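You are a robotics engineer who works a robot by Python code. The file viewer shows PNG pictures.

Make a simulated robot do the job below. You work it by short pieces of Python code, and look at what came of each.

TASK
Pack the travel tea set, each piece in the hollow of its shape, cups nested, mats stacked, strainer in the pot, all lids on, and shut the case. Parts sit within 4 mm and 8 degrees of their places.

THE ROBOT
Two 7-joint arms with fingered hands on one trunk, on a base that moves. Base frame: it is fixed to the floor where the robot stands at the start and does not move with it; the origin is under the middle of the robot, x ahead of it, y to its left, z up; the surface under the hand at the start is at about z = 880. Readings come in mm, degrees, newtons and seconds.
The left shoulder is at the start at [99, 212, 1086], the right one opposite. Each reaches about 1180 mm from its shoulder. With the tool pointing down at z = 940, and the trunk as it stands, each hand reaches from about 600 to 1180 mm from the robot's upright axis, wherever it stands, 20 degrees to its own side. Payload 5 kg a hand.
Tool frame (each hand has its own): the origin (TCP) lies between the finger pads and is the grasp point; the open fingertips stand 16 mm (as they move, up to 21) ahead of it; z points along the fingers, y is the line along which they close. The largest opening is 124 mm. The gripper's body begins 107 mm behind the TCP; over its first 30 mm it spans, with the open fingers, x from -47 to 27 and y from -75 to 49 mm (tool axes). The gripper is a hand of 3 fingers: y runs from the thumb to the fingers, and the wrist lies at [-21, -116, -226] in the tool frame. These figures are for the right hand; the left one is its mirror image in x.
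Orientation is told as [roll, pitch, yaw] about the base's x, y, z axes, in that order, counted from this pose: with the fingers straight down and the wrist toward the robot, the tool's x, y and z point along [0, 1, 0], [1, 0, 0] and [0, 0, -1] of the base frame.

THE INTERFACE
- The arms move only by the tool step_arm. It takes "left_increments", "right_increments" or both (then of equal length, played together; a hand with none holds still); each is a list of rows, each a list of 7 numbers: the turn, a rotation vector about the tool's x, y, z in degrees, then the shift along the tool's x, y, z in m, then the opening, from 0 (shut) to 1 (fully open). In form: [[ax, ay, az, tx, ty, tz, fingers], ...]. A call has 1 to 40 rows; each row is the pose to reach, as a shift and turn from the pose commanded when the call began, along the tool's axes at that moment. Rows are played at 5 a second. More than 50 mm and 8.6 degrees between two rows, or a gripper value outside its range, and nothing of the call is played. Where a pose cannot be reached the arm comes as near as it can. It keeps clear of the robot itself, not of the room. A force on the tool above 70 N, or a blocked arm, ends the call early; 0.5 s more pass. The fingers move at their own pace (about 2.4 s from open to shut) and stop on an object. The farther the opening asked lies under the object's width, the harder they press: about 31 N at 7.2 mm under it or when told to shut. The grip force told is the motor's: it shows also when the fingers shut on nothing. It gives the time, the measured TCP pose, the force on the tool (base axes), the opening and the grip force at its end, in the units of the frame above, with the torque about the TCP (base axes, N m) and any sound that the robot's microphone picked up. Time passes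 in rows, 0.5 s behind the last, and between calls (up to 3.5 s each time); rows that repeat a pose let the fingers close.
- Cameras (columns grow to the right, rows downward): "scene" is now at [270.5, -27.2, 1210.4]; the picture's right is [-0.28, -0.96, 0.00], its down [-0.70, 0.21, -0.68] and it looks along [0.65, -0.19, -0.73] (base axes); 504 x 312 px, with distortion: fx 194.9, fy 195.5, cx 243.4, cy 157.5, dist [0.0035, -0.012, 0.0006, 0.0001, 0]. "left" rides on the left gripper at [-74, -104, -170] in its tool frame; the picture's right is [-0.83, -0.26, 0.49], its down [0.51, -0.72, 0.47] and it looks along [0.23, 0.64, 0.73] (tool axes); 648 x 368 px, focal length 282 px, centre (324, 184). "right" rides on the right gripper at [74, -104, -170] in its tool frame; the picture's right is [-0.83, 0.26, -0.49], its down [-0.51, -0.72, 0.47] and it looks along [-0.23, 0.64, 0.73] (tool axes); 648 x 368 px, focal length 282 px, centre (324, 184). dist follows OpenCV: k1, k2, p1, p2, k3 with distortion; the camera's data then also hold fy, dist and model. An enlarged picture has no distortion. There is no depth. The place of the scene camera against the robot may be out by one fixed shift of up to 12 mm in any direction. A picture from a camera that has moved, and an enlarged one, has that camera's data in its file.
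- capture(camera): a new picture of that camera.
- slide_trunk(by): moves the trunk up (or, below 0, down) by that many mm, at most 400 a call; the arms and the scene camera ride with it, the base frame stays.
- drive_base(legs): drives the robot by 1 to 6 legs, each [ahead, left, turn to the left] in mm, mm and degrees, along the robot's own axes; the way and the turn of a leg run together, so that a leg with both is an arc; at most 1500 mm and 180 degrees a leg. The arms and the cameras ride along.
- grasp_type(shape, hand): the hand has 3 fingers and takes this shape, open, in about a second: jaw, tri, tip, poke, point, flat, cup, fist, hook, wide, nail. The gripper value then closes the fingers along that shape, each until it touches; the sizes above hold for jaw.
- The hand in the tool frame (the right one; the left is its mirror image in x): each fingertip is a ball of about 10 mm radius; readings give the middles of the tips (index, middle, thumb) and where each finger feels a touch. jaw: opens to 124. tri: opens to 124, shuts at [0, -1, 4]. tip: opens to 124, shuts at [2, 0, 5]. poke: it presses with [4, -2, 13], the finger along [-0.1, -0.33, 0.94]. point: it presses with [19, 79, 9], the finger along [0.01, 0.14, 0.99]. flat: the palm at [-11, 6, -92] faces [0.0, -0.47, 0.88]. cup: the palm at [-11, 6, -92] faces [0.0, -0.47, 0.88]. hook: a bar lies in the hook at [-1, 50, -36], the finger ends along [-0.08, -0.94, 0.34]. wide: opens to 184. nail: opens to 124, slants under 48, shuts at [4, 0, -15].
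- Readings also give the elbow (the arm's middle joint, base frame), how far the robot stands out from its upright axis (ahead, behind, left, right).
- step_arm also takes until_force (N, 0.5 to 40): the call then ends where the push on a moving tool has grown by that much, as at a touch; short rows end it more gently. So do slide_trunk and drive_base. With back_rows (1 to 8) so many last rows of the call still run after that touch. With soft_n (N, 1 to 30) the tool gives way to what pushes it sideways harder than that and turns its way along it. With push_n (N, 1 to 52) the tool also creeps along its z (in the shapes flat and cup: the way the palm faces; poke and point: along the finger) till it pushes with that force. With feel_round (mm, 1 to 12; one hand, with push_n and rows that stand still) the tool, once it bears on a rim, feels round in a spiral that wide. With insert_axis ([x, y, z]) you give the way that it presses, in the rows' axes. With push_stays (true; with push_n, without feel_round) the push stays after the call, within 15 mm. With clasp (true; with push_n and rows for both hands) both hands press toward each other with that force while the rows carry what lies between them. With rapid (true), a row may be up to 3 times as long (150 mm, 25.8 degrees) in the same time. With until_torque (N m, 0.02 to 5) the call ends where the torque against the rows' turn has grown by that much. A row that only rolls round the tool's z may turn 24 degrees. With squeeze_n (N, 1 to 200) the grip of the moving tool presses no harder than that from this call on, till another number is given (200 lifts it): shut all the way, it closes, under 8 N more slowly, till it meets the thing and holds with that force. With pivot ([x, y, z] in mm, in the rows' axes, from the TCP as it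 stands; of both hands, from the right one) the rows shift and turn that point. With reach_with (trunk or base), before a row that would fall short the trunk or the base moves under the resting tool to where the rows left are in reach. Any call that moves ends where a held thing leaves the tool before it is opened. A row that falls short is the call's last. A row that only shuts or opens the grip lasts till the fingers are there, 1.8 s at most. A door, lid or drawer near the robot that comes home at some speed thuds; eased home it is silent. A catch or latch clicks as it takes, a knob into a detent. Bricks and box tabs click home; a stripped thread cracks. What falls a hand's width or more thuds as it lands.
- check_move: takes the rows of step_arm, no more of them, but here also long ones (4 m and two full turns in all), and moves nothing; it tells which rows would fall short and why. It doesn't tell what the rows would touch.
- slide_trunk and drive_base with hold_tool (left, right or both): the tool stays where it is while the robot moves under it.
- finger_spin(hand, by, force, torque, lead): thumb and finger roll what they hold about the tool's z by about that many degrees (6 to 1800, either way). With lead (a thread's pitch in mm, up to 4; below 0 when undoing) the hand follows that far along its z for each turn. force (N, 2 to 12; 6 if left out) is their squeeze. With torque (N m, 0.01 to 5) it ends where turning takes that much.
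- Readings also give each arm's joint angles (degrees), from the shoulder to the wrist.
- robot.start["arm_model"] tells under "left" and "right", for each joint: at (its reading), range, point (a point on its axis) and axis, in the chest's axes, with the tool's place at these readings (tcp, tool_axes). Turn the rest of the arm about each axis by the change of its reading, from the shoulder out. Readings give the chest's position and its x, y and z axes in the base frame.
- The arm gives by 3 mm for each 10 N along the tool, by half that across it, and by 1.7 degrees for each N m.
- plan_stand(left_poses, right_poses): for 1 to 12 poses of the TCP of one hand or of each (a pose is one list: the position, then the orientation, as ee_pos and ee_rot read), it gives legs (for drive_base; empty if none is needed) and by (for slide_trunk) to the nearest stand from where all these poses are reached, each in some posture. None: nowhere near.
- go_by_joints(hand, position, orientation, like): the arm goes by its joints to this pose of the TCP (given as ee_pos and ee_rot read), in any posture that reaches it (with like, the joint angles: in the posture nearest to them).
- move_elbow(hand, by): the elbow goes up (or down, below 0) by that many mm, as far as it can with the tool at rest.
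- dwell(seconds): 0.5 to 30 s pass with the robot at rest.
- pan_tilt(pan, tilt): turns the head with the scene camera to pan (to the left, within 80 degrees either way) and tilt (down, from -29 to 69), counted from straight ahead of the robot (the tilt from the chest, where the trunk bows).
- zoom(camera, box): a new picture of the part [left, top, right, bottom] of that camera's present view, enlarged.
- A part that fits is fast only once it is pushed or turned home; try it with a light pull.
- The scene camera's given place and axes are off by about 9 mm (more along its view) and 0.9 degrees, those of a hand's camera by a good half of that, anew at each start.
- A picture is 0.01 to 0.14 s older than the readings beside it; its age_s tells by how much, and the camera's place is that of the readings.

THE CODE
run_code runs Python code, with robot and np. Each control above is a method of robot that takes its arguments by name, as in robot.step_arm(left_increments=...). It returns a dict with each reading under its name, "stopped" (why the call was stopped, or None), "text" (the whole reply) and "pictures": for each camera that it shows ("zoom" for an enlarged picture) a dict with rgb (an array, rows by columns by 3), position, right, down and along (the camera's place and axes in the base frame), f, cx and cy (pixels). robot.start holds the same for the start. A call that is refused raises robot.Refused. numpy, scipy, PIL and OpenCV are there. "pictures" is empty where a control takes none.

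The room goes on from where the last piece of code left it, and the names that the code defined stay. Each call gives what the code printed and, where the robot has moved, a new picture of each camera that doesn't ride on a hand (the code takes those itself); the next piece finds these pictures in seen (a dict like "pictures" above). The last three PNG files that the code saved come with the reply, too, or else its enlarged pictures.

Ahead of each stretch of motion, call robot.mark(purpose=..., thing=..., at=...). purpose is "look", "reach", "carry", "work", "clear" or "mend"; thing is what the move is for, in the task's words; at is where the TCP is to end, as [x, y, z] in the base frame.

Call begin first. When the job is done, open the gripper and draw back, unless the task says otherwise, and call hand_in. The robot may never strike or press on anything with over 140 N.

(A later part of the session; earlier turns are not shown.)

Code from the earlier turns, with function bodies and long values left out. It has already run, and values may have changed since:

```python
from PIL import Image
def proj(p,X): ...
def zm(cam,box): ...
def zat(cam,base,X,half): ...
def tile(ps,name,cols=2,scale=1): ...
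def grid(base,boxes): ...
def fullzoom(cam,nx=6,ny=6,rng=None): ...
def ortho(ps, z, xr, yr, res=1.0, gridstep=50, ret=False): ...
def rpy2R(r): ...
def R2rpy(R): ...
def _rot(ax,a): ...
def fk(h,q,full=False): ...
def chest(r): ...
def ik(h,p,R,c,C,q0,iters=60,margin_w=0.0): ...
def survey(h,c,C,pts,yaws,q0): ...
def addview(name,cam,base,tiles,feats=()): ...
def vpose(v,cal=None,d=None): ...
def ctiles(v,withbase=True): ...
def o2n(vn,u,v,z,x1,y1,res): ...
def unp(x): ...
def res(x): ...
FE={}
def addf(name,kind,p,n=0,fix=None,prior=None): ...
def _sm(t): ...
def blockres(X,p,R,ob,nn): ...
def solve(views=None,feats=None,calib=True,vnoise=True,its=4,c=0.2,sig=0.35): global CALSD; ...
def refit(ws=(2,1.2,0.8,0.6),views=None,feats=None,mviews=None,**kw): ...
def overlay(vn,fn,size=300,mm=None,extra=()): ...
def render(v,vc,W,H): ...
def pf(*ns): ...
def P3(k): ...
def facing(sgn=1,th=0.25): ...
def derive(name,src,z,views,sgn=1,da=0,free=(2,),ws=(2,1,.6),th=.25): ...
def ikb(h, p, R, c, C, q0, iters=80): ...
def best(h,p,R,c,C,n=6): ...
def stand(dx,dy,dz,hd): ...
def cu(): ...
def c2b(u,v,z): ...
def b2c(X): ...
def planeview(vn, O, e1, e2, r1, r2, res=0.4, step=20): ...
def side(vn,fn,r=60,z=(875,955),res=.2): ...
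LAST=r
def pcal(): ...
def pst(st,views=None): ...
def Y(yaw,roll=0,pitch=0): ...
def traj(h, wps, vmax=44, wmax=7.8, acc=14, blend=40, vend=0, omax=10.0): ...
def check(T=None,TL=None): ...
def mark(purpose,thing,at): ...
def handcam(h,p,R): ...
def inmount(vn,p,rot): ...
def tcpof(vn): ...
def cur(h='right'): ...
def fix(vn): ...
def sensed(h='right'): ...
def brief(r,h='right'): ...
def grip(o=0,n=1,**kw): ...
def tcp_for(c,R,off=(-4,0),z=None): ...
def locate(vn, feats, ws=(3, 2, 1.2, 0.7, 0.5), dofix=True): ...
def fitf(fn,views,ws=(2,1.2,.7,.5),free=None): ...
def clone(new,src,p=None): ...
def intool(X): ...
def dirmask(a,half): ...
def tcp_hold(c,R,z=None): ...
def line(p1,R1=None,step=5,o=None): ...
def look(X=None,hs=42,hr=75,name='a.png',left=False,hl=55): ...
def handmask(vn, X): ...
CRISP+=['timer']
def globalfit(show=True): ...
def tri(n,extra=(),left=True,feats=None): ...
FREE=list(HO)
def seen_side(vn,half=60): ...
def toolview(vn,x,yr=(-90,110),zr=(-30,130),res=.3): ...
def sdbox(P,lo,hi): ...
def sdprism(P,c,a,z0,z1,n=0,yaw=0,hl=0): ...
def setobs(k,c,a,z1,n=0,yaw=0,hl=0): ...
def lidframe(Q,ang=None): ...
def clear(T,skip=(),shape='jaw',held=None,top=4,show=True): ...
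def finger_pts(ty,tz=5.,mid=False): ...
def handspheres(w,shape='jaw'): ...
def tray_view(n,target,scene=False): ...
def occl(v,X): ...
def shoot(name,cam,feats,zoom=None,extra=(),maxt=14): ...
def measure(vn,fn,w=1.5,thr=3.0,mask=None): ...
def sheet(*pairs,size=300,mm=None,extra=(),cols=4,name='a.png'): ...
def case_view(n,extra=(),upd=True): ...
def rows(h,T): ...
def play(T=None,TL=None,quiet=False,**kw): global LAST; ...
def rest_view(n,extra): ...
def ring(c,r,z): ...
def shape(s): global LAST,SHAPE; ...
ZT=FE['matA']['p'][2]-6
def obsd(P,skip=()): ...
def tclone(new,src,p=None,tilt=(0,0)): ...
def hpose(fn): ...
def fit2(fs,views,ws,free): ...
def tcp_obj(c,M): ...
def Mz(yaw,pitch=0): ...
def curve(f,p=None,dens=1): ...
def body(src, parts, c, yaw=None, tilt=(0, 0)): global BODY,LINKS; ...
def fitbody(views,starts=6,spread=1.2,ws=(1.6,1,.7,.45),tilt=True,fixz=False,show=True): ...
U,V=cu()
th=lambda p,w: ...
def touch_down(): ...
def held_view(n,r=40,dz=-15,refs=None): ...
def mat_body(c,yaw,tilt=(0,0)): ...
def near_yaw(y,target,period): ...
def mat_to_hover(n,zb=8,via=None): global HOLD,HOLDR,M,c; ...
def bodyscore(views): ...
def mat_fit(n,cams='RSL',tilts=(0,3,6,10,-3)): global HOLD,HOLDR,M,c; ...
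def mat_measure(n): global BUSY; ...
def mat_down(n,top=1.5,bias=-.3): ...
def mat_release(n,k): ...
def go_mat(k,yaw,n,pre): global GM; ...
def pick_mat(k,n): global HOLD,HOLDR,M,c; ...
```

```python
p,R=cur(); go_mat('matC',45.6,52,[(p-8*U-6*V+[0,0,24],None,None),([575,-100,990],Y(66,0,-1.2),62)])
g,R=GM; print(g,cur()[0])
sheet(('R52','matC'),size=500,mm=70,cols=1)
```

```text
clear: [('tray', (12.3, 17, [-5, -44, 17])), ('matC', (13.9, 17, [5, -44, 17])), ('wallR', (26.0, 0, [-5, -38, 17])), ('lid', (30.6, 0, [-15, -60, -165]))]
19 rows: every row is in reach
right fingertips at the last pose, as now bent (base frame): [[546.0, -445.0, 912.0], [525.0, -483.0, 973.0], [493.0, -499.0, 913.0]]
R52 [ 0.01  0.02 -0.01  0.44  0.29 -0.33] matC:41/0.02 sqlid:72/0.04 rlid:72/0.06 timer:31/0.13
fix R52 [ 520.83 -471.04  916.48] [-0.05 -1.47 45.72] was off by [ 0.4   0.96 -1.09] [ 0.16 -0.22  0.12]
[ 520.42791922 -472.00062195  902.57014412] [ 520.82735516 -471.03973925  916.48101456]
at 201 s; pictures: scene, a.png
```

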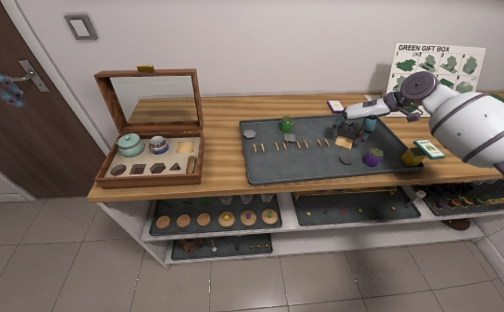

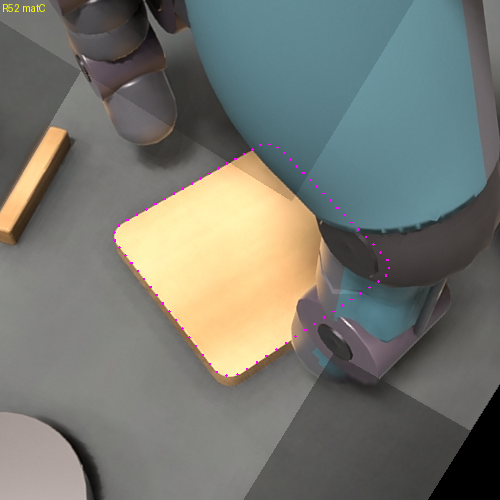

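```python
pick_mat('matC',53)
z=robot.zoom(camera='scene',box=[235,105,335,190])['pictures']['zoom']; Image.fromarray(z['rgb']).save('b.png')
```

```text
t 202.7 stopped: stopped in row 5 (right hand): the force on the tool changed by as much as was asked; the commanded pose now lies on the row's line, as far along as the tool got | pos [519.3, -471.9, 902.1] rot [-0.3, -0.8, 45.1] F [-0.9, -0.4, 1.0] T [0.01, -0.01, 0.01] w 65.5 g 0.0
   tips [[0.4, 42.1, 4.7], [-12.8, -3.9, -56.7], [0.6, -43.0, 3.2]] q [40.7, 66.4, -12.8, 88.9, 93.1, -66.8, -45.3]
    {'stopped in row 5 (right hand)': "the force on the tool changed by as much as was asked; the commanded pose now lies on the row's line, as far along as the tool got"}
   rows 5 sensed [ 520.1 -471.8  901.8] off target [-0.3  0.2  2.2] [-0.36  0.06 -0.38]
t 204.6 stopped: None | pos [520.5, -473.5, 905.1] rot [-0.3, -1.1, 45.2] F [0.8, 0.3, 7.4] T [-0.04, -0.01, 0.01] w 41.9 g 7.2
   tips [[0.6, 27.9, 5.3], [-11.3, -3.9, -67.4], [0.0, -30.9, 3.2]] q [40.7, 66.4, -12.7, 88.9, 93.3, -66.7, -45.4]
    {'left_mean force': [0.34, -0.25, -0.09], 'right_mean force': [0.1, 0.01, 4.63], 'right_touch': [[-1.3, 27.8, 14.4], None, [-0.1, -29.7, 12.0]]}
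   rows 2 sensed [ 519.9 -472.9  904.3] off target [-0.2 -1.1  2.5] [ 0.09 -0.12 -0.02]
t 205.8 stopped: None | pos [520.1, -471.4, 921.0] rot [-0.3, -1.0, 45.2] F [0.0, -0.6, 1.1] T [0.0, 0.01, 0.01] w 38.8 g 6.7
   tips [[1.6, 26.3, 4.2], [-11.8, -3.7, -70.4], [0.0, -28.9, 2.9]] q [41.2, 67.3, -12.2, 89.9, 93.6, -67.8, -44.2]
    {'right_touch': [[-6.4, 27.2, 14.0], None, [-6.7, -30.9, 16.1]]}
   rows 4 sensed [ 520.4 -471.3  921.4] off target [ 0.5  1.6 -2.8] [-0.14  0.02 -0.03]
R53 [ 0.04 -0.04 -0.03 -1.    0.71 -0.94] sqlid:72/0.04 rlid:72/0.04 timer:37/0.08
fix R53 [ 519.08 -471.55  921.48] [-0.31 -0.9  45.22] was off by [-1.34 -0.24  0.05] [-0.01  0.03  0.05]
S53 [-0.01 -0.01  0.    0.07 -0.06  0.13] sqlid:72/0.06 rlid:65/0.11
[(97, [520.7, -476.3, 907.8, 46.0, -0.9, -2.7]), (97, [520.7, -476.3, 907.8, 46.0, -0.9, -2.7]), (97, [520.7, -476.3, 907.8, 46.0, -0.9, -2.7])]
hold [-4.4  -2.41 13.72] offset u,v,z [   6.45 -611.6     0.42] underside: back [  44.7 -603.6   -3.7] front [ -31.2 -619.7   -7.4] left -573.6 right -649.6
at 206 s; pictures: scene, a.png, b.png
```

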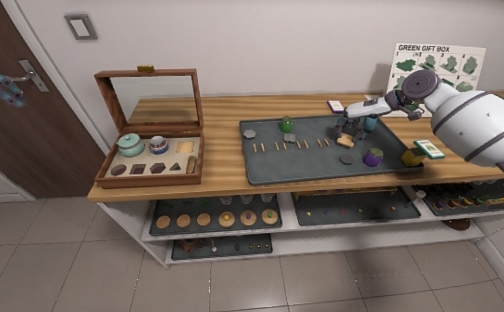

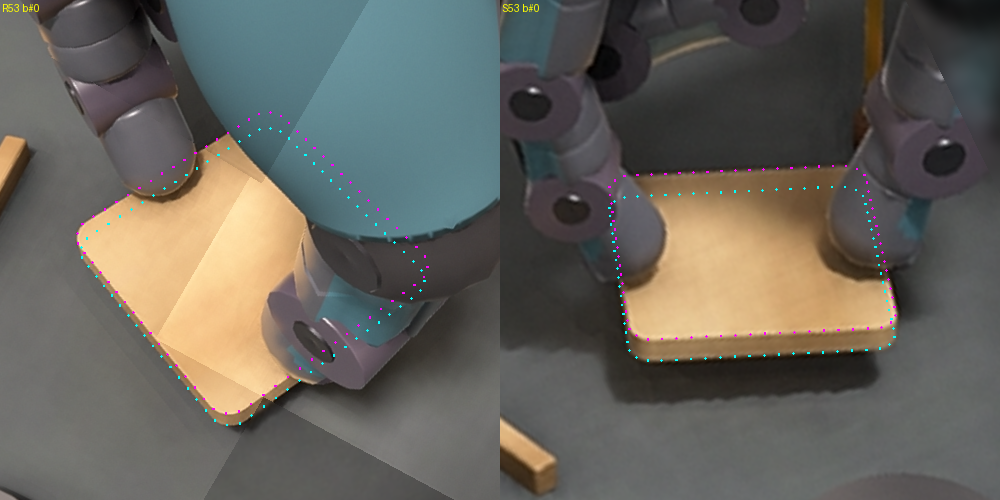

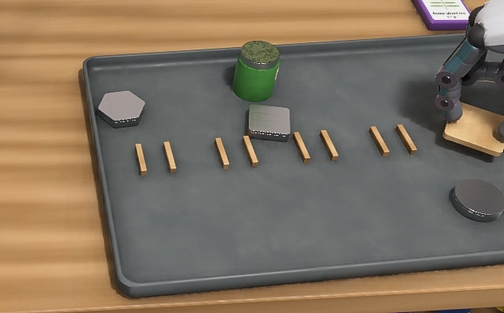

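```python
p,R=cur(); mat_to_hover(54,zb=8,via=[([p[0]+6,p[1]+14,966],None,None),([575,-120,978],Y(66,2,-1),None)])
```

```text
clear: [('cups2', (8.5, 18, [2, 42, -7])), ('cups', (9.0, 18, [2, 42, -7])), ('insert', (9.2, 18, [-5, -30, 17])), ('cups3', (10.3, 18, [2, 42, -7]))]
21 rows: every row is in reach
right fingertips at the last pose, as now bent (base frame): [[633.0, 154.0, 932.0], [643.0, 122.0, 1007.0], [623.0, 100.0, 933.0]]
t 210.4 stopped: None | pos [627.9, 127.7, 934.9] rot [2.3, 0.0, 78.1] F [0.2, -0.1, -0.1] T [0.03, 0.04, 0.01] w 38.8 g 7.3
   tips [[1.6, 26.3, 4.2], [-11.8, -3.7, -70.4], [0.0, -28.9, 2.9]] q [77.3, 17.7, -45.7, 81.6, 71.3, -80.7, -32.7]
    {'right_touch': [[-7.0, 27.0, 14.1], None, [-8.2, -31.2, 14.7]]}
   rows 21 sensed [627.7 127.8 935. ] off target [-0.1 -0.8 -0.2] [ 0.42  0.02 -0.23]
S54 [ 0.01 -0.   -0.01 -0.25  0.07  0.28] Hround:72/0.04 Hsq:72/0.05 Hhex:78/0.04 Htri:69/0.03
L54 [ 0.01 -0.01  0.01  0.03 -0.02  0.04] Hround:59/0.03 Hsq:72/0.02 Hhex:78/0.02 Htri:69/0.02
R54 [ 0.06  0.01 -0.05  0.55  0.    0.2 ] Hround:72/0.08 Hsq:72/0.04 Hhex:78/0.02 Htri:69/0.03
fix R54 [628.24 128.2  935.33] [ 2.36 -0.06 78.17] was off by [ 0.43 -0.38  0.13] [ 0.47  0.02 -0.16]
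[(141, [631.6, 125.1, 920.8, 78.9, -0.4, -4.4]), (141, [631.6, 125.1, 920.8, 78.9, -0.4, -4.4]), (141, [631.6, 125.1, 920.8, 78.9, -0.4, -4.4])]
hold [-4.56 -2.31 14.37] offset u,v,z [ 0.59 -0.1  13.44] underside: back [30.  22.1  9.9] front [-27.9 -22.2   5. ] left 29.0 right -29.1
at 210 s; pictures: scene, a.png
```

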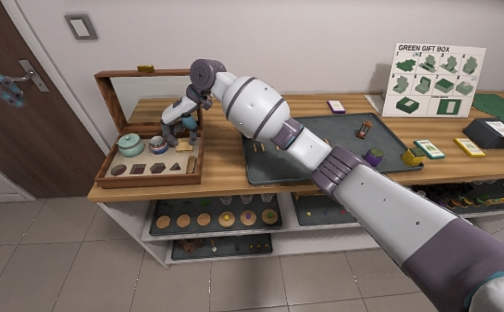

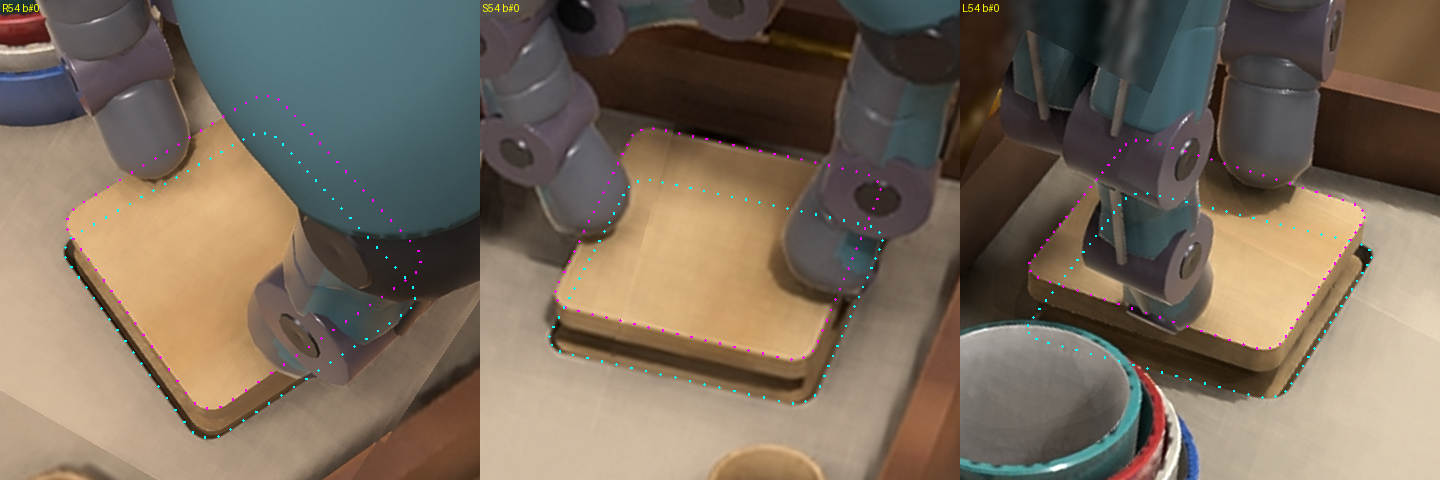

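```python
mark('carry','mat',cur()[0]-[0,0,9.5]); r=mat_down(55,top=3.8,bias=-1.0)
```

```text
t 211.9 stopped: None | pos [627.9, 128.6, 926.5] rot [2.4, -0.1, 78.7] F [0.1, 0.2, 0.0] T [0.03, 0.01, 0.04] w 38.8 g 7.0
   tips [[1.6, 26.3, 4.2], [-11.8, -3.7, -70.4], [0.0, -28.9, 2.9]] q [76.8, 17.7, -45.9, 81.2, 71.3, -80.3, -33.7]
    {'right_touch': [[-5.4, 27.1, 13.7], None, [-7.0, -30.3, 14.9]]}
   rows 5 sensed [627.9 128.2 926.6] off target [ 1.6 -0.4  1. ] [ 0.03 -0.04  0.23]
S55 [ 0.01 -0.01 -0.02  0.3   0.09 -0.31] Hround:72/0.04 Hsq:72/0.03 Hhex:78/0.04 Htri:69/0.03
L55 [ 0.01 -0.01  0.01  0.05 -0.11  0.08] Hround:59/0.03 Hsq:72/0.03 Hhex:78/0.03 Htri:69/0.02
R55 [ 0.04 -0.03 -0.03 -0.53  0.12  0.  ] Hround:72/0.08 Hsq:72/0.04 Hhex:78/0.02 Htri:69/0.03
fix R55 [627.28 127.95 926.41] [ 2.3  -0.07 78.67] was off by [ 1.07 -0.68  0.73] [ 0.02 -0.07  0.26]
[(122, [630.7, 124.9, 911.9, 79.5, 0.4, -0.5]), (121, [630.7, 124.9, 911.9, 79.5, 0.4, -0.5]), (121, [630.7, 124.9, 911.9, 79.5, 0.4, -0.5])]
hold [-4.58 -2.33 14.38] offset u,v,z [-0.24 -0.5   4.52] underside: back [ 29.  -22.4  -1.5] front [-29.4  21.5  -1.5] left 28.7 right -29.6
at 212 s; pictures: scene, a.png
```

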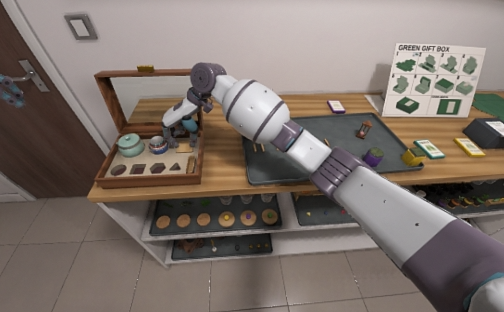

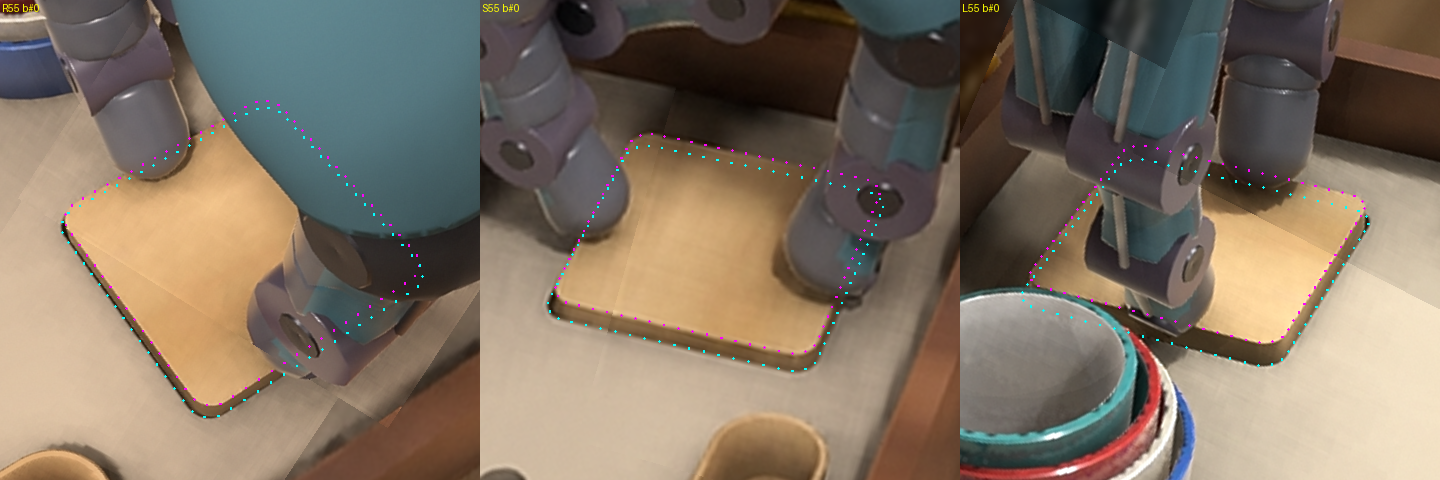

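```python
mat_release(56,4)
```

```text
S56 [ 0.01 -0.   -0.01 -0.18  0.09  0.22] Hround:72/0.04 Hsq:72/0.05 Hhex:78/0.04 Htri:69/0.03
L56 [ 0.01 -0.01  0.   -0.03 -0.09  0.09] Hround:60/0.03 Hsq:72/0.03 Hhex:78/0.02 Htri:69/0.02
R56 [ 0.    0.04  0.02  0.24 -0.06  0.01] Hround:72/0.07 Hsq:72/0.03 Hhex:78/0.03 Htri:69/0.02
fix R56 [626.65 129.33 951.85] [ 2.26 -0.1  78.67] was off by [-0.64  1.38 -0.56] [ 0.02 -0.05  0.  ]
  score 148 [631.02 125.56 911.46  29.    79.26   5.21  -0.07  -0.08]
  score 148 [631.02 125.56 911.46  29.    79.27   5.21  -0.07  -0.08]
  score 148 [631.02 125.56 911.46  29.    79.27   5.21  -0.06  -0.09]
    {'R56#0': (43, 0.02), 'S56#0': (62, 0.09), 'L56#0': (58, 0.03)}
offset u,v,z [-0.11  0.2   4.13] expected z 4.699999999999999
at 215 s; pictures: scene, a.png
```

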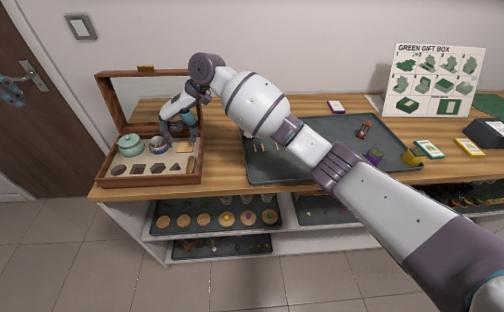

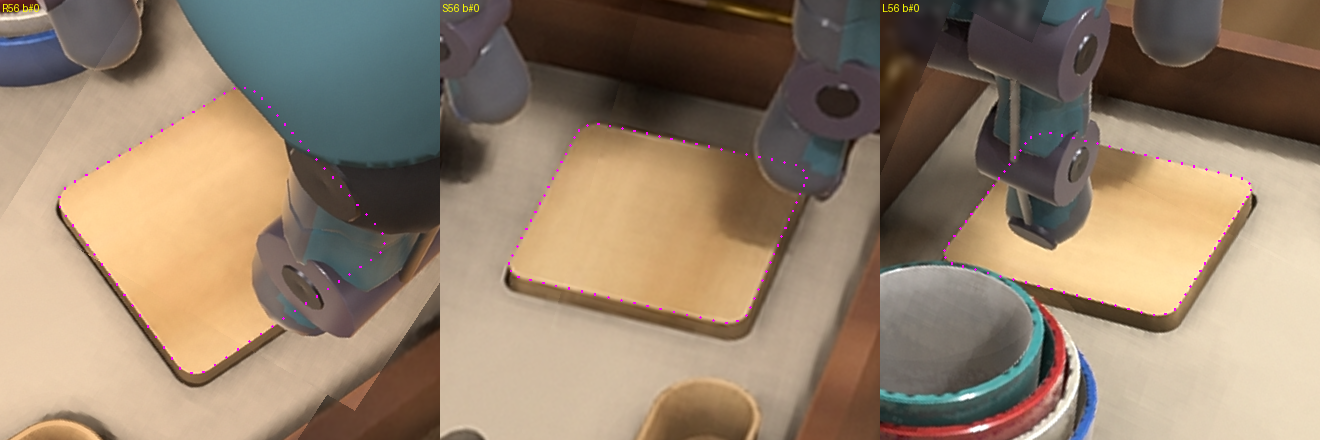

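```python
clone('matT','matA'); FE['matT']['p'][:]=[631.0,125.55,911.46,29,79.26,5.21]; CRISP.append('matT')
FREE[:]=['Hround','Hsq','Hhex','Htri','matT']; BUSY=[]
setobs('matT',FE['matT']['p'],29,911.5,4,79.3)
print(handspheres(40,'jaw').round(1))
for k,h,w in(('gtin','Hround',38),('ytin','Hsq',35),('ptin','Hhex',38)):
    for yaw in(-41,-26,-11,4,19):
        R=Y(yaw); p=tcp_for(FE[h]['p'],R,(-4.5,-1.4),z=887.6+42.7)
        print(k,yaw,end=' '); clear([(p,R,w+11)],top=3)
```

```text
[[   8.5   30.     5.     9. ]
 [   8.5   35.6   -1.     9. ]
 [   8.5   41.2   -7.     9. ]
 [   6.    41.2   -7.    10. ]
 [   6.4   48.5  -38.1   12. ]
 [  11.    41.2   -7.    10. ]
 [  11.4   48.5  -38.1   12. ]
 [   8.5   44.9  -22.6   10. ]
 [   9.4   45.2  -54.    12. ]
 [   9.4   41.9  -69.9   12. ]
 [   9.4   37.5  -91.    12. ]
 [   4.5   28.6   15.3    2. ]
 [  12.5   28.6   15.3    2. ]
 [ -16.    30.     5.     9. ]
 [ -16.    39.7   -0.2    9. ]
 [ -16.    49.5   -5.3    9. ]
 [ -18.5   49.5   -5.3   10. ]
 [ -19.3   62.4  -39.1   12. ]
 [ -13.5   49.5   -5.3   10. ]
 [ -14.3   62.4  -39.1   12. ]
 [ -16.    55.9  -22.2   10. ]
 [ -17.6   57.9  -56.7   12. ]
 [ -17.6   53.5  -74.3   12. ]
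 [ -17.6   47.6  -97.8   12. ]
 [ -20.    25.3   14.3    2. ]
 [ -12.    25.3   14.3    2. ]
 [  -1.5  -30.     4.     9.3]
 [   1.5  -30.     4.     9.3]
 [  -1.5  -34.7   -2.5    9.3]
 [   1.5  -34.7   -2.5    9.3]
 [  -1.5  -39.4   -9.     9.3]
 [   1.5  -39.4   -9.     9.3]
 [  -1.5  -44.   -15.5    9.3]
 [   1.5  -44.   -15.5    9.3]
 [  -3.   -44.   -15.5   11.5]
 [  -4.8  -28.8   16.7    2. ]
 [   3.   -44.   -15.5   11.5]
 [   4.8  -28.8   16.7    2. ]
 [   0.   -45.5  -35.2   12. ]
 [   0.   -47.   -55.    15. ]
 [   0.   -45.   -85.    22. ]
 [ -10.   -35.  -120.    38. ]
 [ -10.    20.  -115.    36. ]
 [ -15.   -60.  -165.    48. ]
 [ -21.  -116.  -226.    60. ]
 [  74.  -104.  -170.    28. ]
 [  35.  -104.  -175.    22. ]]
gtin -41 clear: [('potC', (1.2, 0, [8, 49, -23])), ('wallL', (2.3, 0, [2, -39, -3])), ('insert', (4.2, 0, [-5, -34, 17]))]
gtin -26 clear: [('potC', (-4.3, 0, [-16, 60, -23])), ('wallF', (2.6, 0, [-2, -39, -3])), ('insert', (4.2, 0, [-5, -34, 17]))]
gtin -11 clear: [('potC', (-9.3, 0, [-16, 60, -23])), ('wallF', (0.6, 0, [2, -39, -3])), ('insert', (4.2, 0, [-5, -34, 17]))]
gtin 4 clear: [('potC', (-4.4, 0, [-16, 60, -23])), ('wallF', (0.4, 0, [2, -39, -3])), ('wallL', (1.3, 0, [11, 46, -7]))]
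gtin 19 clear: [('wallL', (-5.4, 0, [8, 40, -1])), ('wallF', (2.6, 0, [2, -39, -3])), ('insert', (4.2, 0, [-5, -34, 17]))]
ytin -41 clear: [('insert', (4.2, 0, [-5, -32, 17])), ('wallF', (7.2, 0, [-3, -46, -16])), ('cups', (13.2, 0, [-14, 52, -6]))]
ytin -26 clear: [('wallF', (3.8, 0, [-2, -42, -9])), ('insert', (4.2, 0, [-5, -32, 17])), ('cups', (10.1, 0, [-18, 52, -6]))]
ytin -11 clear: [('wallF', (2.0, 0, [2, -37, -3])), ('insert', (4.2, 0, [-5, -32, 17])), ('potC', (10.9, 0, [8, 47, -23]))]
ytin 4 clear: [('wallF', (1.7, 0, [2, -37, -3])), ('insert', (4.2, 0, [-5, -32, 17])), ('potC', (7.3, 0, [-16, 59, -23]))]
ytin 19 clear: [('potC', (-0.3, 0, [-16, 59, -23])), ('wallF', (3.8, 0, [2, -37, -3])), ('insert', (4.2, 0, [-5, -32, 17]))]
ptin -41 clear: [('insert', (4.2, 0, [-5, -34, 17])), ('wallF', (6.6, 0, [-2, -43, -9])), ('cups', (11.5, 0, [11, 46, -7]))]
ptin -26 clear: [('wallF', (2.8, 0, [-2, -39, -3])), ('insert', (4.2, 0, [-5, -34, 17])), ('cups', (6.8, 0, [11, 46, -7]))]
ptin -11 clear: [('wallF', (0.8, 0, [2, -39, -3])), ('insert', (4.2, 0, [-5, -34, 17])), ('cups', (5.0, 0, [-14, 54, -6]))]
ptin 4 clear: [('wallF', (0.5, 0, [2, -39, -3])), ('cups', (0.5, 0, [-14, 54, -6])), ('cups2', (0.9, 0, [-14, 54, -6]))]
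ptin 19 clear: [('cups', (0.5, 0, [-18, 54, -6])), ('cups2', (0.9, 0, [-18, 54, -6])), ('wallF', (2.7, 0, [2, -39, -3]))]
at 215 s; pictures: none, as the robot has not moved
```

```python
def search(c,z,w,yaws,rolls=(-6,-3,0,3,6),pitches=(0,),shp='jaw',off=(-4.5,-1.4),skip=('insert',),top=4):
    res=[]
    for yaw in yaws:
        for ro in rolls:
            for pi in pitches:
                R=Y(yaw,ro,pi); p=np.array([c[0],c[1],z])-R@[off[0],off[1],3.5]
                o=clear([(p,R,w)],top=3,show=False,shape=shp,skip=skip); res.append((o[0][1][0],yaw,ro,pi,[(a,b[0]) for a,b in o]))
    res.sort(key=lambda a:-a[0])
    for a in res[:top]: print('  ',a)
print('round'); search(FE['Hround']['p'],887.6+39.5,49,range(-65,30,3),pitches=(-8,-4,0,4,8),top=8)
print('round, level'); search(FE['Hround']['p'],887.6+39.5,49,range(-65,30,3),rolls=(0,),top=3)
print('sq'); search(FE['Hsq']['p'],887.6+39.5,46,(-11,79),pitches=(-4,0,4),top=20)
print('hex'); search(FE['Hhex']['p'],887.6+39.5,48,(-11,49,-71),pitches=(0,),top=15)
print(Y(0,0,5)[:,2],Y(0,5,0)[:,2])
```

```text
round
   (3.2, -38, 0, -4, [('wallL', 3.2), ('wallF', 3.3), ('potC', 3.6)])
   (3.1, -38, 3, -4, [('wallF', 3.1), ('wallL', 3.6), ('potC', 4.1)])
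   (3.0, -38, 6, -4, [('wallF', 3.0), ('wallL', 3.9), ('potC', 4.3)])
   (2.7, -41, 6, 0, [('potC', 2.7), ('wallL', 3.1), ('wallF', 6.3)])
   (2.7, -38, -3, -4, [('wallL', 2.7), ('potC', 2.9), ('wallF', 3.3)])
   (2.6, -35, -6, -4, [('potC', 2.6), ('wallF', 2.7), ('wallL', 3.2)])
   (2.6, -35, -3, -4, [('wallF', 2.6), ('potC', 3.1), ('wallL', 4.1)])
   (2.4, -35, 0, -4, [('wallF', 2.4), ('potC', 3.6), ('wallL', 4.9)])
round, level
   (1.2, -41, 0, 0, [('potC', 1.2), ('wallL', 2.4), ('wallF', 6.6)])
   (1.0, -44, 0, 0, [('wallL', 1.0), ('potC', 1.9), ('wallF', 7.6)])
   (0.9, -38, 0, 0, [('potC', 0.9), ('wallL', 3.9), ('wallF', 5.8)])
sq
   (24.2, 79, 3, -4, [('tray', 24.2), ('wallF', 24.3), ('wallL', 34.9)])
   (24.2, 79, 6, -4, [('tray', 24.2), ('wallF', 24.8), ('wallL', 34.7)])
   (24.1, 79, 6, 0, [('wallF', 24.1), ('tray', 26.3), ('wallL', 33.3)])
   (23.4, 79, 0, -4, [('wallF', 23.4), ('tray', 24.2), ('wallL', 35.1)])
   (23.3, 79, 3, 0, [('wallF', 23.3), ('tray', 26.3), ('wallL', 33.6)])
   (23.3, 79, 6, 4, [('wallF', 23.3), ('tray', 25.1), ('wallL', 29.8)])
   (22.7, 79, -3, -4, [('wallF', 22.7), ('tray', 23.7), ('wallL', 35.3)])
   (22.5, 79, 0, 0, [('wallF', 22.5), ('tray', 26.3), ('wallL', 33.7)])
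   (22.5, 79, 3, 4, [('wallF', 22.5), ('tray', 25.9), ('wallL', 30.1)])
   (21.9, 79, -6, -4, [('wallF', 21.9), ('tray', 23.3), ('wallL', 35.4)])
   (21.8, 79, -3, 0, [('wallF', 21.8), ('tray', 25.8), ('wallL', 33.7)])
   (21.8, 79, 0, 4, [('wallF', 21.8), ('tray', 25.4), ('wallL', 30.4)])
   (21.2, 79, -3, 4, [('wallF', 21.2), ('tray', 24.6), ('wallL', 30.6)])
   (21.1, 79, -6, 0, [('wallF', 21.1), ('tray', 25.4), ('wallL', 33.8)])
   (20.6, 79, -6, 4, [('wallF', 20.6), ('tray', 23.7), ('wallL', 30.8)])
   (3.8, -11, 6, 4, [('wallF', 3.8), ('potC', 10.1), ('cups', 10.7)])
   (3.7, -11, 3, 4, [('wallF', 3.7), ('potC', 8.7), ('cups', 11.0)])
   (3.6, -11, 0, 4, [('wallF', 3.6), ('potC', 7.3), ('cups', 11.4)])
   (3.4, -11, -3, 4, [('wallF', 3.4), ('potC', 5.8), ('potC2', 11.7)])
   (3.3, -11, -6, 4, [('wallF', 3.3), ('potC', 4.4), ('potC2', 11.0)])
hex
   (20.4, -71, -6, 0, [('wallF', 20.4), ('tray', 25.4), ('matT', 28.3)])
   (19.7, -71, -3, 0, [('wallF', 19.7), ('tray', 25.8), ('matT', 29.2)])
   (19.1, -71, 0, 0, [('wallF', 19.1), ('tray', 26.3), ('matT', 30.1)])
   (18.4, -71, 3, 0, [('wallF', 18.4), ('tray', 26.3), ('matT', 31.0)])
   (17.6, -71, 6, 0, [('wallF', 17.6), ('tray', 26.3), ('matT', 31.8)])
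   (14.8, 49, 6, 0, [('wallF', 14.8), ('cups', 18.2), ('cups2', 21.0)])
   (13.9, 49, 3, 0, [('wallF', 13.9), ('cups', 18.7), ('cups2', 21.5)])
   (13.0, 49, 0, 0, [('wallF', 13.0), ('cups', 19.4), ('cups2', 22.0)])
   (12.1, 49, -3, 0, [('wallF', 12.1), ('cups', 20.1), ('cups2', 22.5)])
   (11.1, 49, -6, 0, [('wallF', 11.1), ('cups', 20.8), ('cups2', 23.1)])
   (1.4, -11, 3, 0, [('wallF', 1.4), ('cups', 5.4), ('cups2', 7.1)])
   (1.4, -11, 6, 0, [('wallF', 1.4), ('cups', 5.3), ('cups2', 7.3)])
   (1.3, -11, 0, 0, [('wallF', 1.3), ('cups', 5.4), ('cups2', 6.9)])
   (1.2, -11, -3, 0, [('wallF', 1.2), ('cups', 5.5), ('cups2', 6.8)])
   (1.1, -11, -6, 0, [('wallF', 1.1), ('cups', 5.5), ('cups2', 6.6)])
[-0.08715574  0.         -0.9961947 ] [ 0.          0.08715574 -0.9961947 ]
at 215 s; pictures: none, as the robot has not moved
```

```python
p,R=cur(); Rg=Y(0,0,-4); cg=FE['gtin']['p']
def tcp_tips(c,R,z,off=(-4.5,-1.4)): return np.array([c[0],c[1],z])-R@[off[0],off[1],3.5]
g=tcp_tips(cg,Rg,ZT+39); hov=g+[0,0,46]
T=traj('right',[(p-8*U-8*V+[0,0,24],None,None),([620,-60,992],Y(48,0,-2),85),(hov,Rg,124)],blend=[14,60])
clear(T[1:],shape='tip'); check(T)
Rp=Y(-38,2,-4); pp=tcp_tips(FE['Hround']['p'],Rp,887.6+39); print(robot.plan_stand(right_poses=[list(pp)+list(R2rpy(Rp))])['text'][:300])
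mark('reach','round tin',g); play(T,quiet=True); shape('jaw')
fs=tray_view(57,'gtin'); print(fs); locate('R57',[f for f in fs if f in CRISP])
clone('gsh','gtin',[cg[0],cg[1],ZT+43,22.9]); clone('gb','gtin',[cg[0],cg[1],ZT,22.9])
sheet(('R57','gtin'),size=700,mm=60,cols=1,extra=['gsh','gb'])
```

```text
clear: [('wallR', (27.5, 0, [-5, -39, 17])), ('lid', (29.4, 3, [2, 57, -9])), ('cups4', (40.9, 0, [2, 49, -8])), ('cups3', (42.4, 0, [4, 38, 5]))]
15 rows: every row is in reach
right fingertips at the last pose, as now bent (base frame): [[698.0, -281.0, 971.0], [653.0, -294.0, 1031.0], [623.0, -281.0, 968.0]]
legs: [[75.0, 0.0, 0.0]]
by: 0.0
t 219.1 stopped: None | pos [660.4, -280.6, 976.2] rot [-0.3, -3.6, 0.3] F [0.1, -0.5, 0.3] T [0.03, 0.0, -0.01] w 111.5 g 0.0
   tips [[8.6, 70.2, 4.0], [-15.0, 63.5, 4.9], [0.0, -71.8, 1.8]] q [62.2, 46.8, -27.1, 100.4, 40.6, -76.8, 26.5]
['hexlid', 'sqlid', 'gtin']
R57 [-0.01 -0.02  0.01 -0.42 -0.   -0.09] hexlid:78/0.02 sqlid:41/0.03
fix R57 [ 661.06 -281.41  974.86] [-0.25 -3.52  0.29] was off by [ 0.55 -1.2   0.71] [-0.25  0.47  0.27]
at 219 s; pictures: scene, a.png
```

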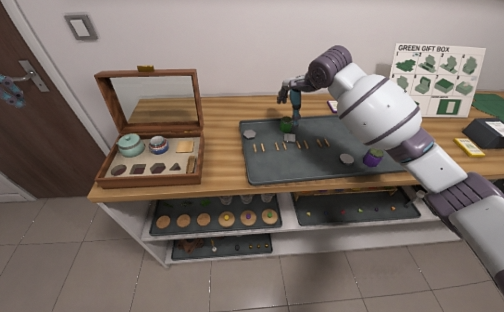

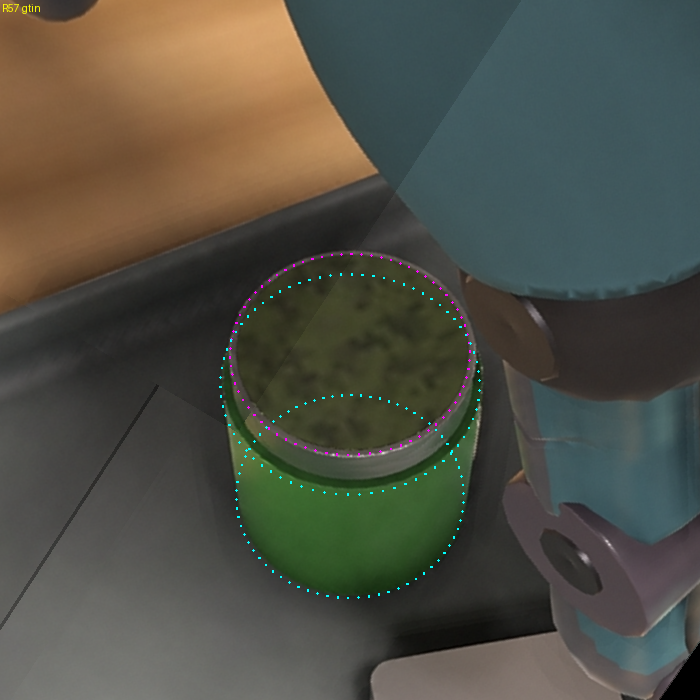

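```python
v=shoot('S57','scene',['hexlid','sqlid','rlid'],zoom=6,extra=ring(cg,30,ZT+25)); locate('S57',v['feats'])
z=look(np.r_[cg[:2],ZT+35],hs=40,hr=45,name='b.png')
for yaw,ro,pi in((-38,2,-4),(-38,6,-4),(-30,0,-4),(-20,0,0),(-11,0,0),(-11,0,-4),(-38,0,4)):
    Rp=Y(yaw,ro,pi); pp=tcp_tips(FE['Hround']['p'],Rp,887.6+39)
    print(yaw,ro,pi,end=' '); check([(pp+[0,0,90],Rp,60),(pp,Rp,60)])
```

```text
S57 [ 0.01 -0.01  0.04  0.03 -0.06 -0.09] hexlid:78/0.05 sqlid:72/0.07 rlid:72/0.05
-38 2 -4 2 rows: every row is in reach
right fingertips at the last pose, as now bent (base frame): [[641.0, 310.0, 932.0], [626.0, 290.0, 930.0], [523.0, 391.0, 923.0]]
-38 6 -4 2 rows: every row is in reach
right fingertips at the last pose, as now bent (base frame): [[640.0, 310.0, 933.0], [626.0, 290.0, 929.0], [523.0, 391.0, 924.0]]
-30 0 -4 2 rows: every row is in reach
right fingertips at the last pose, as now bent (base frame): [[645.0, 319.0, 932.0], [633.0, 297.0, 931.0], [517.0, 384.0, 923.0]]
-20 0 0 2 rows: every row is in reach
right fingertips at the last pose, as now bent (base frame): [[648.0, 332.0, 927.0], [640.0, 308.0, 926.0], [511.0, 373.0, 928.0]]
-11 0 0 2 rows: every row is in reach
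right fingertips at the last pose, as now bent (base frame): [[649.0, 343.0, 927.0], [645.0, 319.0, 926.0], [507.0, 362.0, 928.0]]
-11 0 -4 2 rows: every row is in reach
right fingertips at the last pose, as now bent (base frame): [[649.0, 343.0, 932.0], [645.0, 319.0, 931.0], [507.0, 362.0, 923.0]]
-38 0 4 2 rows: every row is in reach
right fingertips at the last pose, as now bent (base frame): [[641.0, 310.0, 921.0], [626.0, 290.0, 920.0], [523.0, 391.0, 933.0]]
at 222 s; pictures: scene, b.png
```

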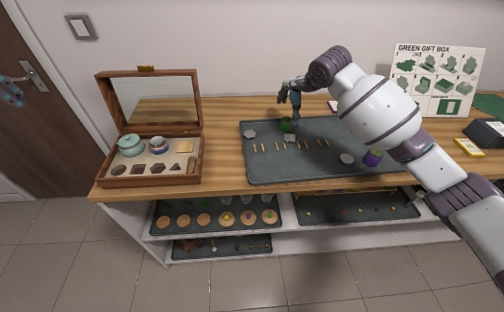

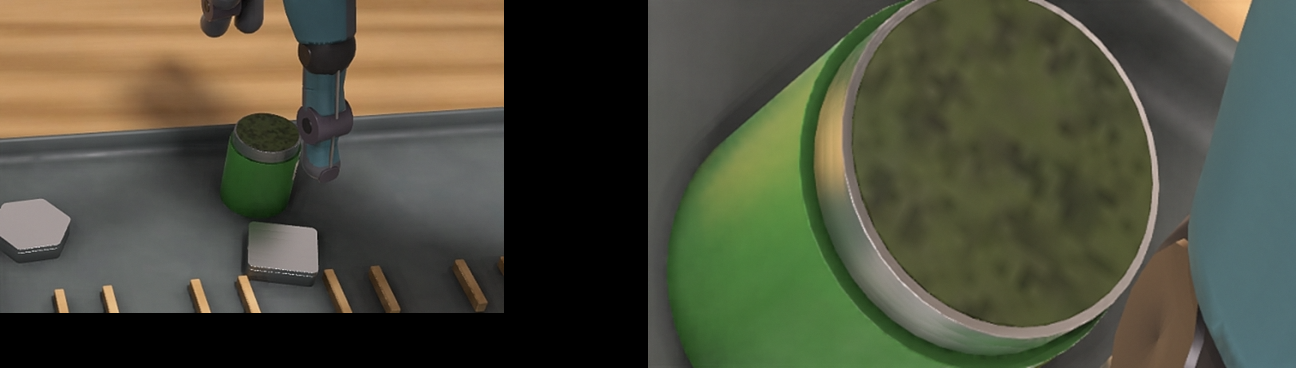

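```python
v=shoot('R57b','right',['hexlid','sqlid'],zoom=5,extra=ring(cg,24,ZT+50)+ring(cg,24,ZT+25)+ring(cg,24,ZT),maxt=14); locate('R57b',['hexlid','sqlid'],dofix=False)
x,y=cg[:2]
clone('gtea','gtin',[x,y,937.6,20.0]); clone('gtop','gtin',[x,y,937.6,21.1]); clone('gnb','gtin',[x,y,929.6,21.1]); clone('gsh','gtin',[x,y,929.6,23.]); clone('gb','gtin',[x,y,ZT,23.])
for k in('gnb','gsh','gb'): FE[k]['mask']={'*':facing(1,.15)}
V2=['R57b','S57']
fitf('gtea',V2,ws=(.6,.45,.35),free=[0,1,2,3])
for k in('gtop','gnb','gsh','gb'): FE[k]['p'][:2]=FE['gtea']['p'][:2]
FE['gtop']['p'][2]=FE['gtea']['p'][2]
fitf('gtop',V2,ws=(.5,.4,.3),free=[2,3])
for k in('gnb','gsh','gb'): fitf(k,V2,ws=(.9,.6,.4),free=[2,3])
sheet(('R57b','gtop'),('S57','gtop'),size=700,mm=42,cols=2,extra=['gtea','gnb','gsh','gb'])
```

```text
R57b [ 0.   -0.02  0.   -0.4   0.01 -0.13] hexlid:78/0.03 sqlid:43/0.03
gtea      [ 659.4 -285.1  938.3   20. ] [0.2 0.1 0.2 0. ]
     {'R57b': (72, 0.03), 'S57': (72, 0.22)}
gtop      [ 659.4 -285.1  938.1   21. ] [0.  0.  0.1 0.1]
     {'R57b': (72, 0.08), 'S57': (70, 0.34)}
gnb       [ 659.4 -285.1  930.1   21.1] [0.  0.  0.2 0.1]
     {'R57b': (29, 0.02), 'S57': (30, 0.07)}
gsh       [ 659.4 -285.1  930.1   22.8] [0.  0.  0.3 0.1]
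     {'R57b': (29, 0.06), 'S57': (28, 0.38)}
gb        [ 659.4 -285.1  885.5   22.6] [0.  0.  0.2 0.1]
     {'R57b': (29, 0.06), 'S57': (28, 0.09)}
at 225 s; pictures: a.png
```

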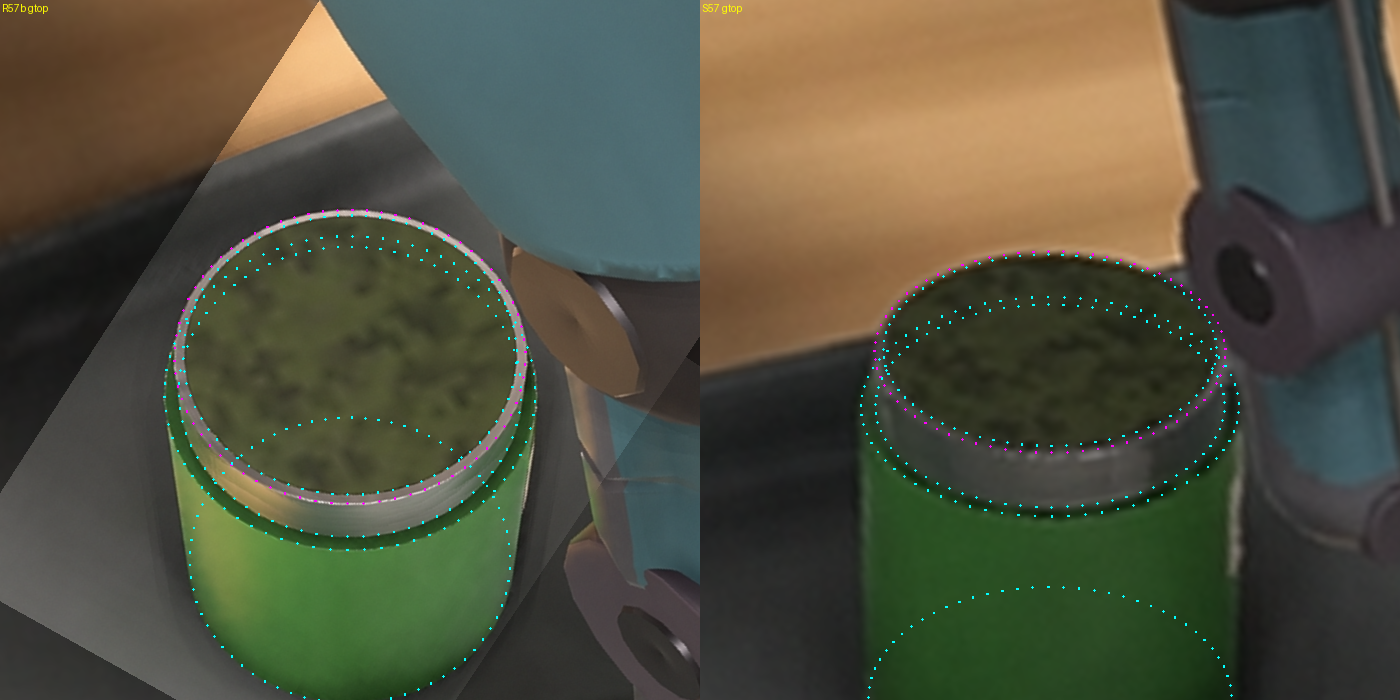

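```python
FE['gtin']['p'][:]=[659.4,-285.1,938.1,21.0]; cg=FE['gtin']['p']
g=tcp_tips(cg,Rg,ZT+40.5)
T=traj('right',[(g+[0,0,16],Rg,74),(g,Rg,57)],blend=10); clear(T); mark('reach','round tin',g); play(T)
r=grip(0,1,squeeze_n=14)
v=shoot('R58','right',['hexlid','sqlid'],zoom=4,extra=ring(cg,24,ZT+50)+ring(cg,24,ZT+10)); print(v['feats']); locate('R58',v['feats'])
v=shoot('S58','scene',['hexlid','sqlid','rlid'],zoom=6,extra=ring(cg,30,ZT+25)); locate('S58',v['feats'])
def tin_parts(k):
    a={'gtin':21,'ytin':19,'ptin':20.5}[k]
    return [(a-1,0.1,None),(a,-8,facing(1,.2)),(a+2,-8,facing(1,.2)),(a+2,-52.3,facing(1,.3))]
body('gtin',tin_parts('gtin'),cg[:3]); c,M=fitbody(['R58','S58'],starts=4,spread=.8); print(intool(c))
sheet(('R58','b#0'),('S58','b#0'),size=600,mm=60,cols=2,extra=BODY[1:])
```

```text
clear: [('gtin', (4.8, 10, [-2, -38, 4])), ('sqlid', (11.0, 10, [5, -39, 17])), ('tray', (22.7, 10, [-5, -39, 17])), ('hexlid', (115.4, 10, [2, -38, 4]))]
t 227.3 stopped: None | pos [660.5, -280.5, 929.1] rot [0.2, -4.3, -0.2] F [0.5, 0.4, -0.3] T [0.0, -0.01, 0.02] w 56.8 g 0.0
   tips [[8.1, 35.7, 4.2], [-14.9, 37.3, 5.2], [0.1, -39.1, 2.6]] q [58.4, 46.2, -27.3, 99.5, 38.0, -72.4, 27.3]
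   rows 11 sensed [ 661.  -280.   928.7] off target [ 0.5  0.6 -0.9] [ 0.13 -0.17 -0.19]
t 228.6 stopped: None | pos [660.4, -280.5, 929.3] rot [0.2, -4.3, -0.2] F [0.0, -0.2, -0.2] T [0.02, 0.0, 0.02] w 39.4 g 13.9
   tips [[7.8, 28.2, 5.0], [-15.1, 28.5, 5.2], [-0.2, -32.7, 3.6]] q [58.4, 46.2, -27.3, 99.5, 38.0, -72.4, 27.3]
    {'left_mean force': [0.06, -0.04, -0.01], 'right_mean force': [0.12, -0.03, 0.24], 'right_touch': [[5.6, 19.5, 4.1], [-11.5, 20.7, 3.7], [-0.3, -22.8, 4.0]]}
   rows 1 sensed [ 660.9 -280.   928.9] off target [ 0.4  0.6 -0.7] [ 0.13 -0.17 -0.19]
['hexlid', 'sqlid']
R58 [-0.03  0.02  0.03  0.56  0.56 -0.58] hexlid:78/0.03 sqlid:54/0.03
fix R58 [ 660.48 -280.44  929.08] [ 0.09 -4.08 -0.25] was off by [-0.07  0.16 -0.58] [ 0.09 -0.08 -0.24]
S58 [ 0.02 -0.01  0.05  0.01 -0.09 -0.12] hexlid:78/0.07 sqlid:72/0.08 rlid:72/0.04
  score 143 [ 659.27 -285.1   938.31   20.     -0.27   -0.35]
  score 141 [ 659.27 -285.09  938.31   20.     -0.28   -0.35]
  score 141 [ 659.28 -285.1   938.31   20.     -0.27   -0.36]
    {'R58#0': (40, 0.04), 'R58#1': (17, 0.12), 'R58#2': (16, 0.1), 'R58#3': (19, 0.02), 'S58#0': (43, 0.4), 'S58#1': (17, 0.07), 'S58#2': (17, 0.08), 'S58#3': (25, 0.1)}
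[-4.64799812 -0.53030454 -9.29220889]
at 229 s; pictures: scene, a.png
```

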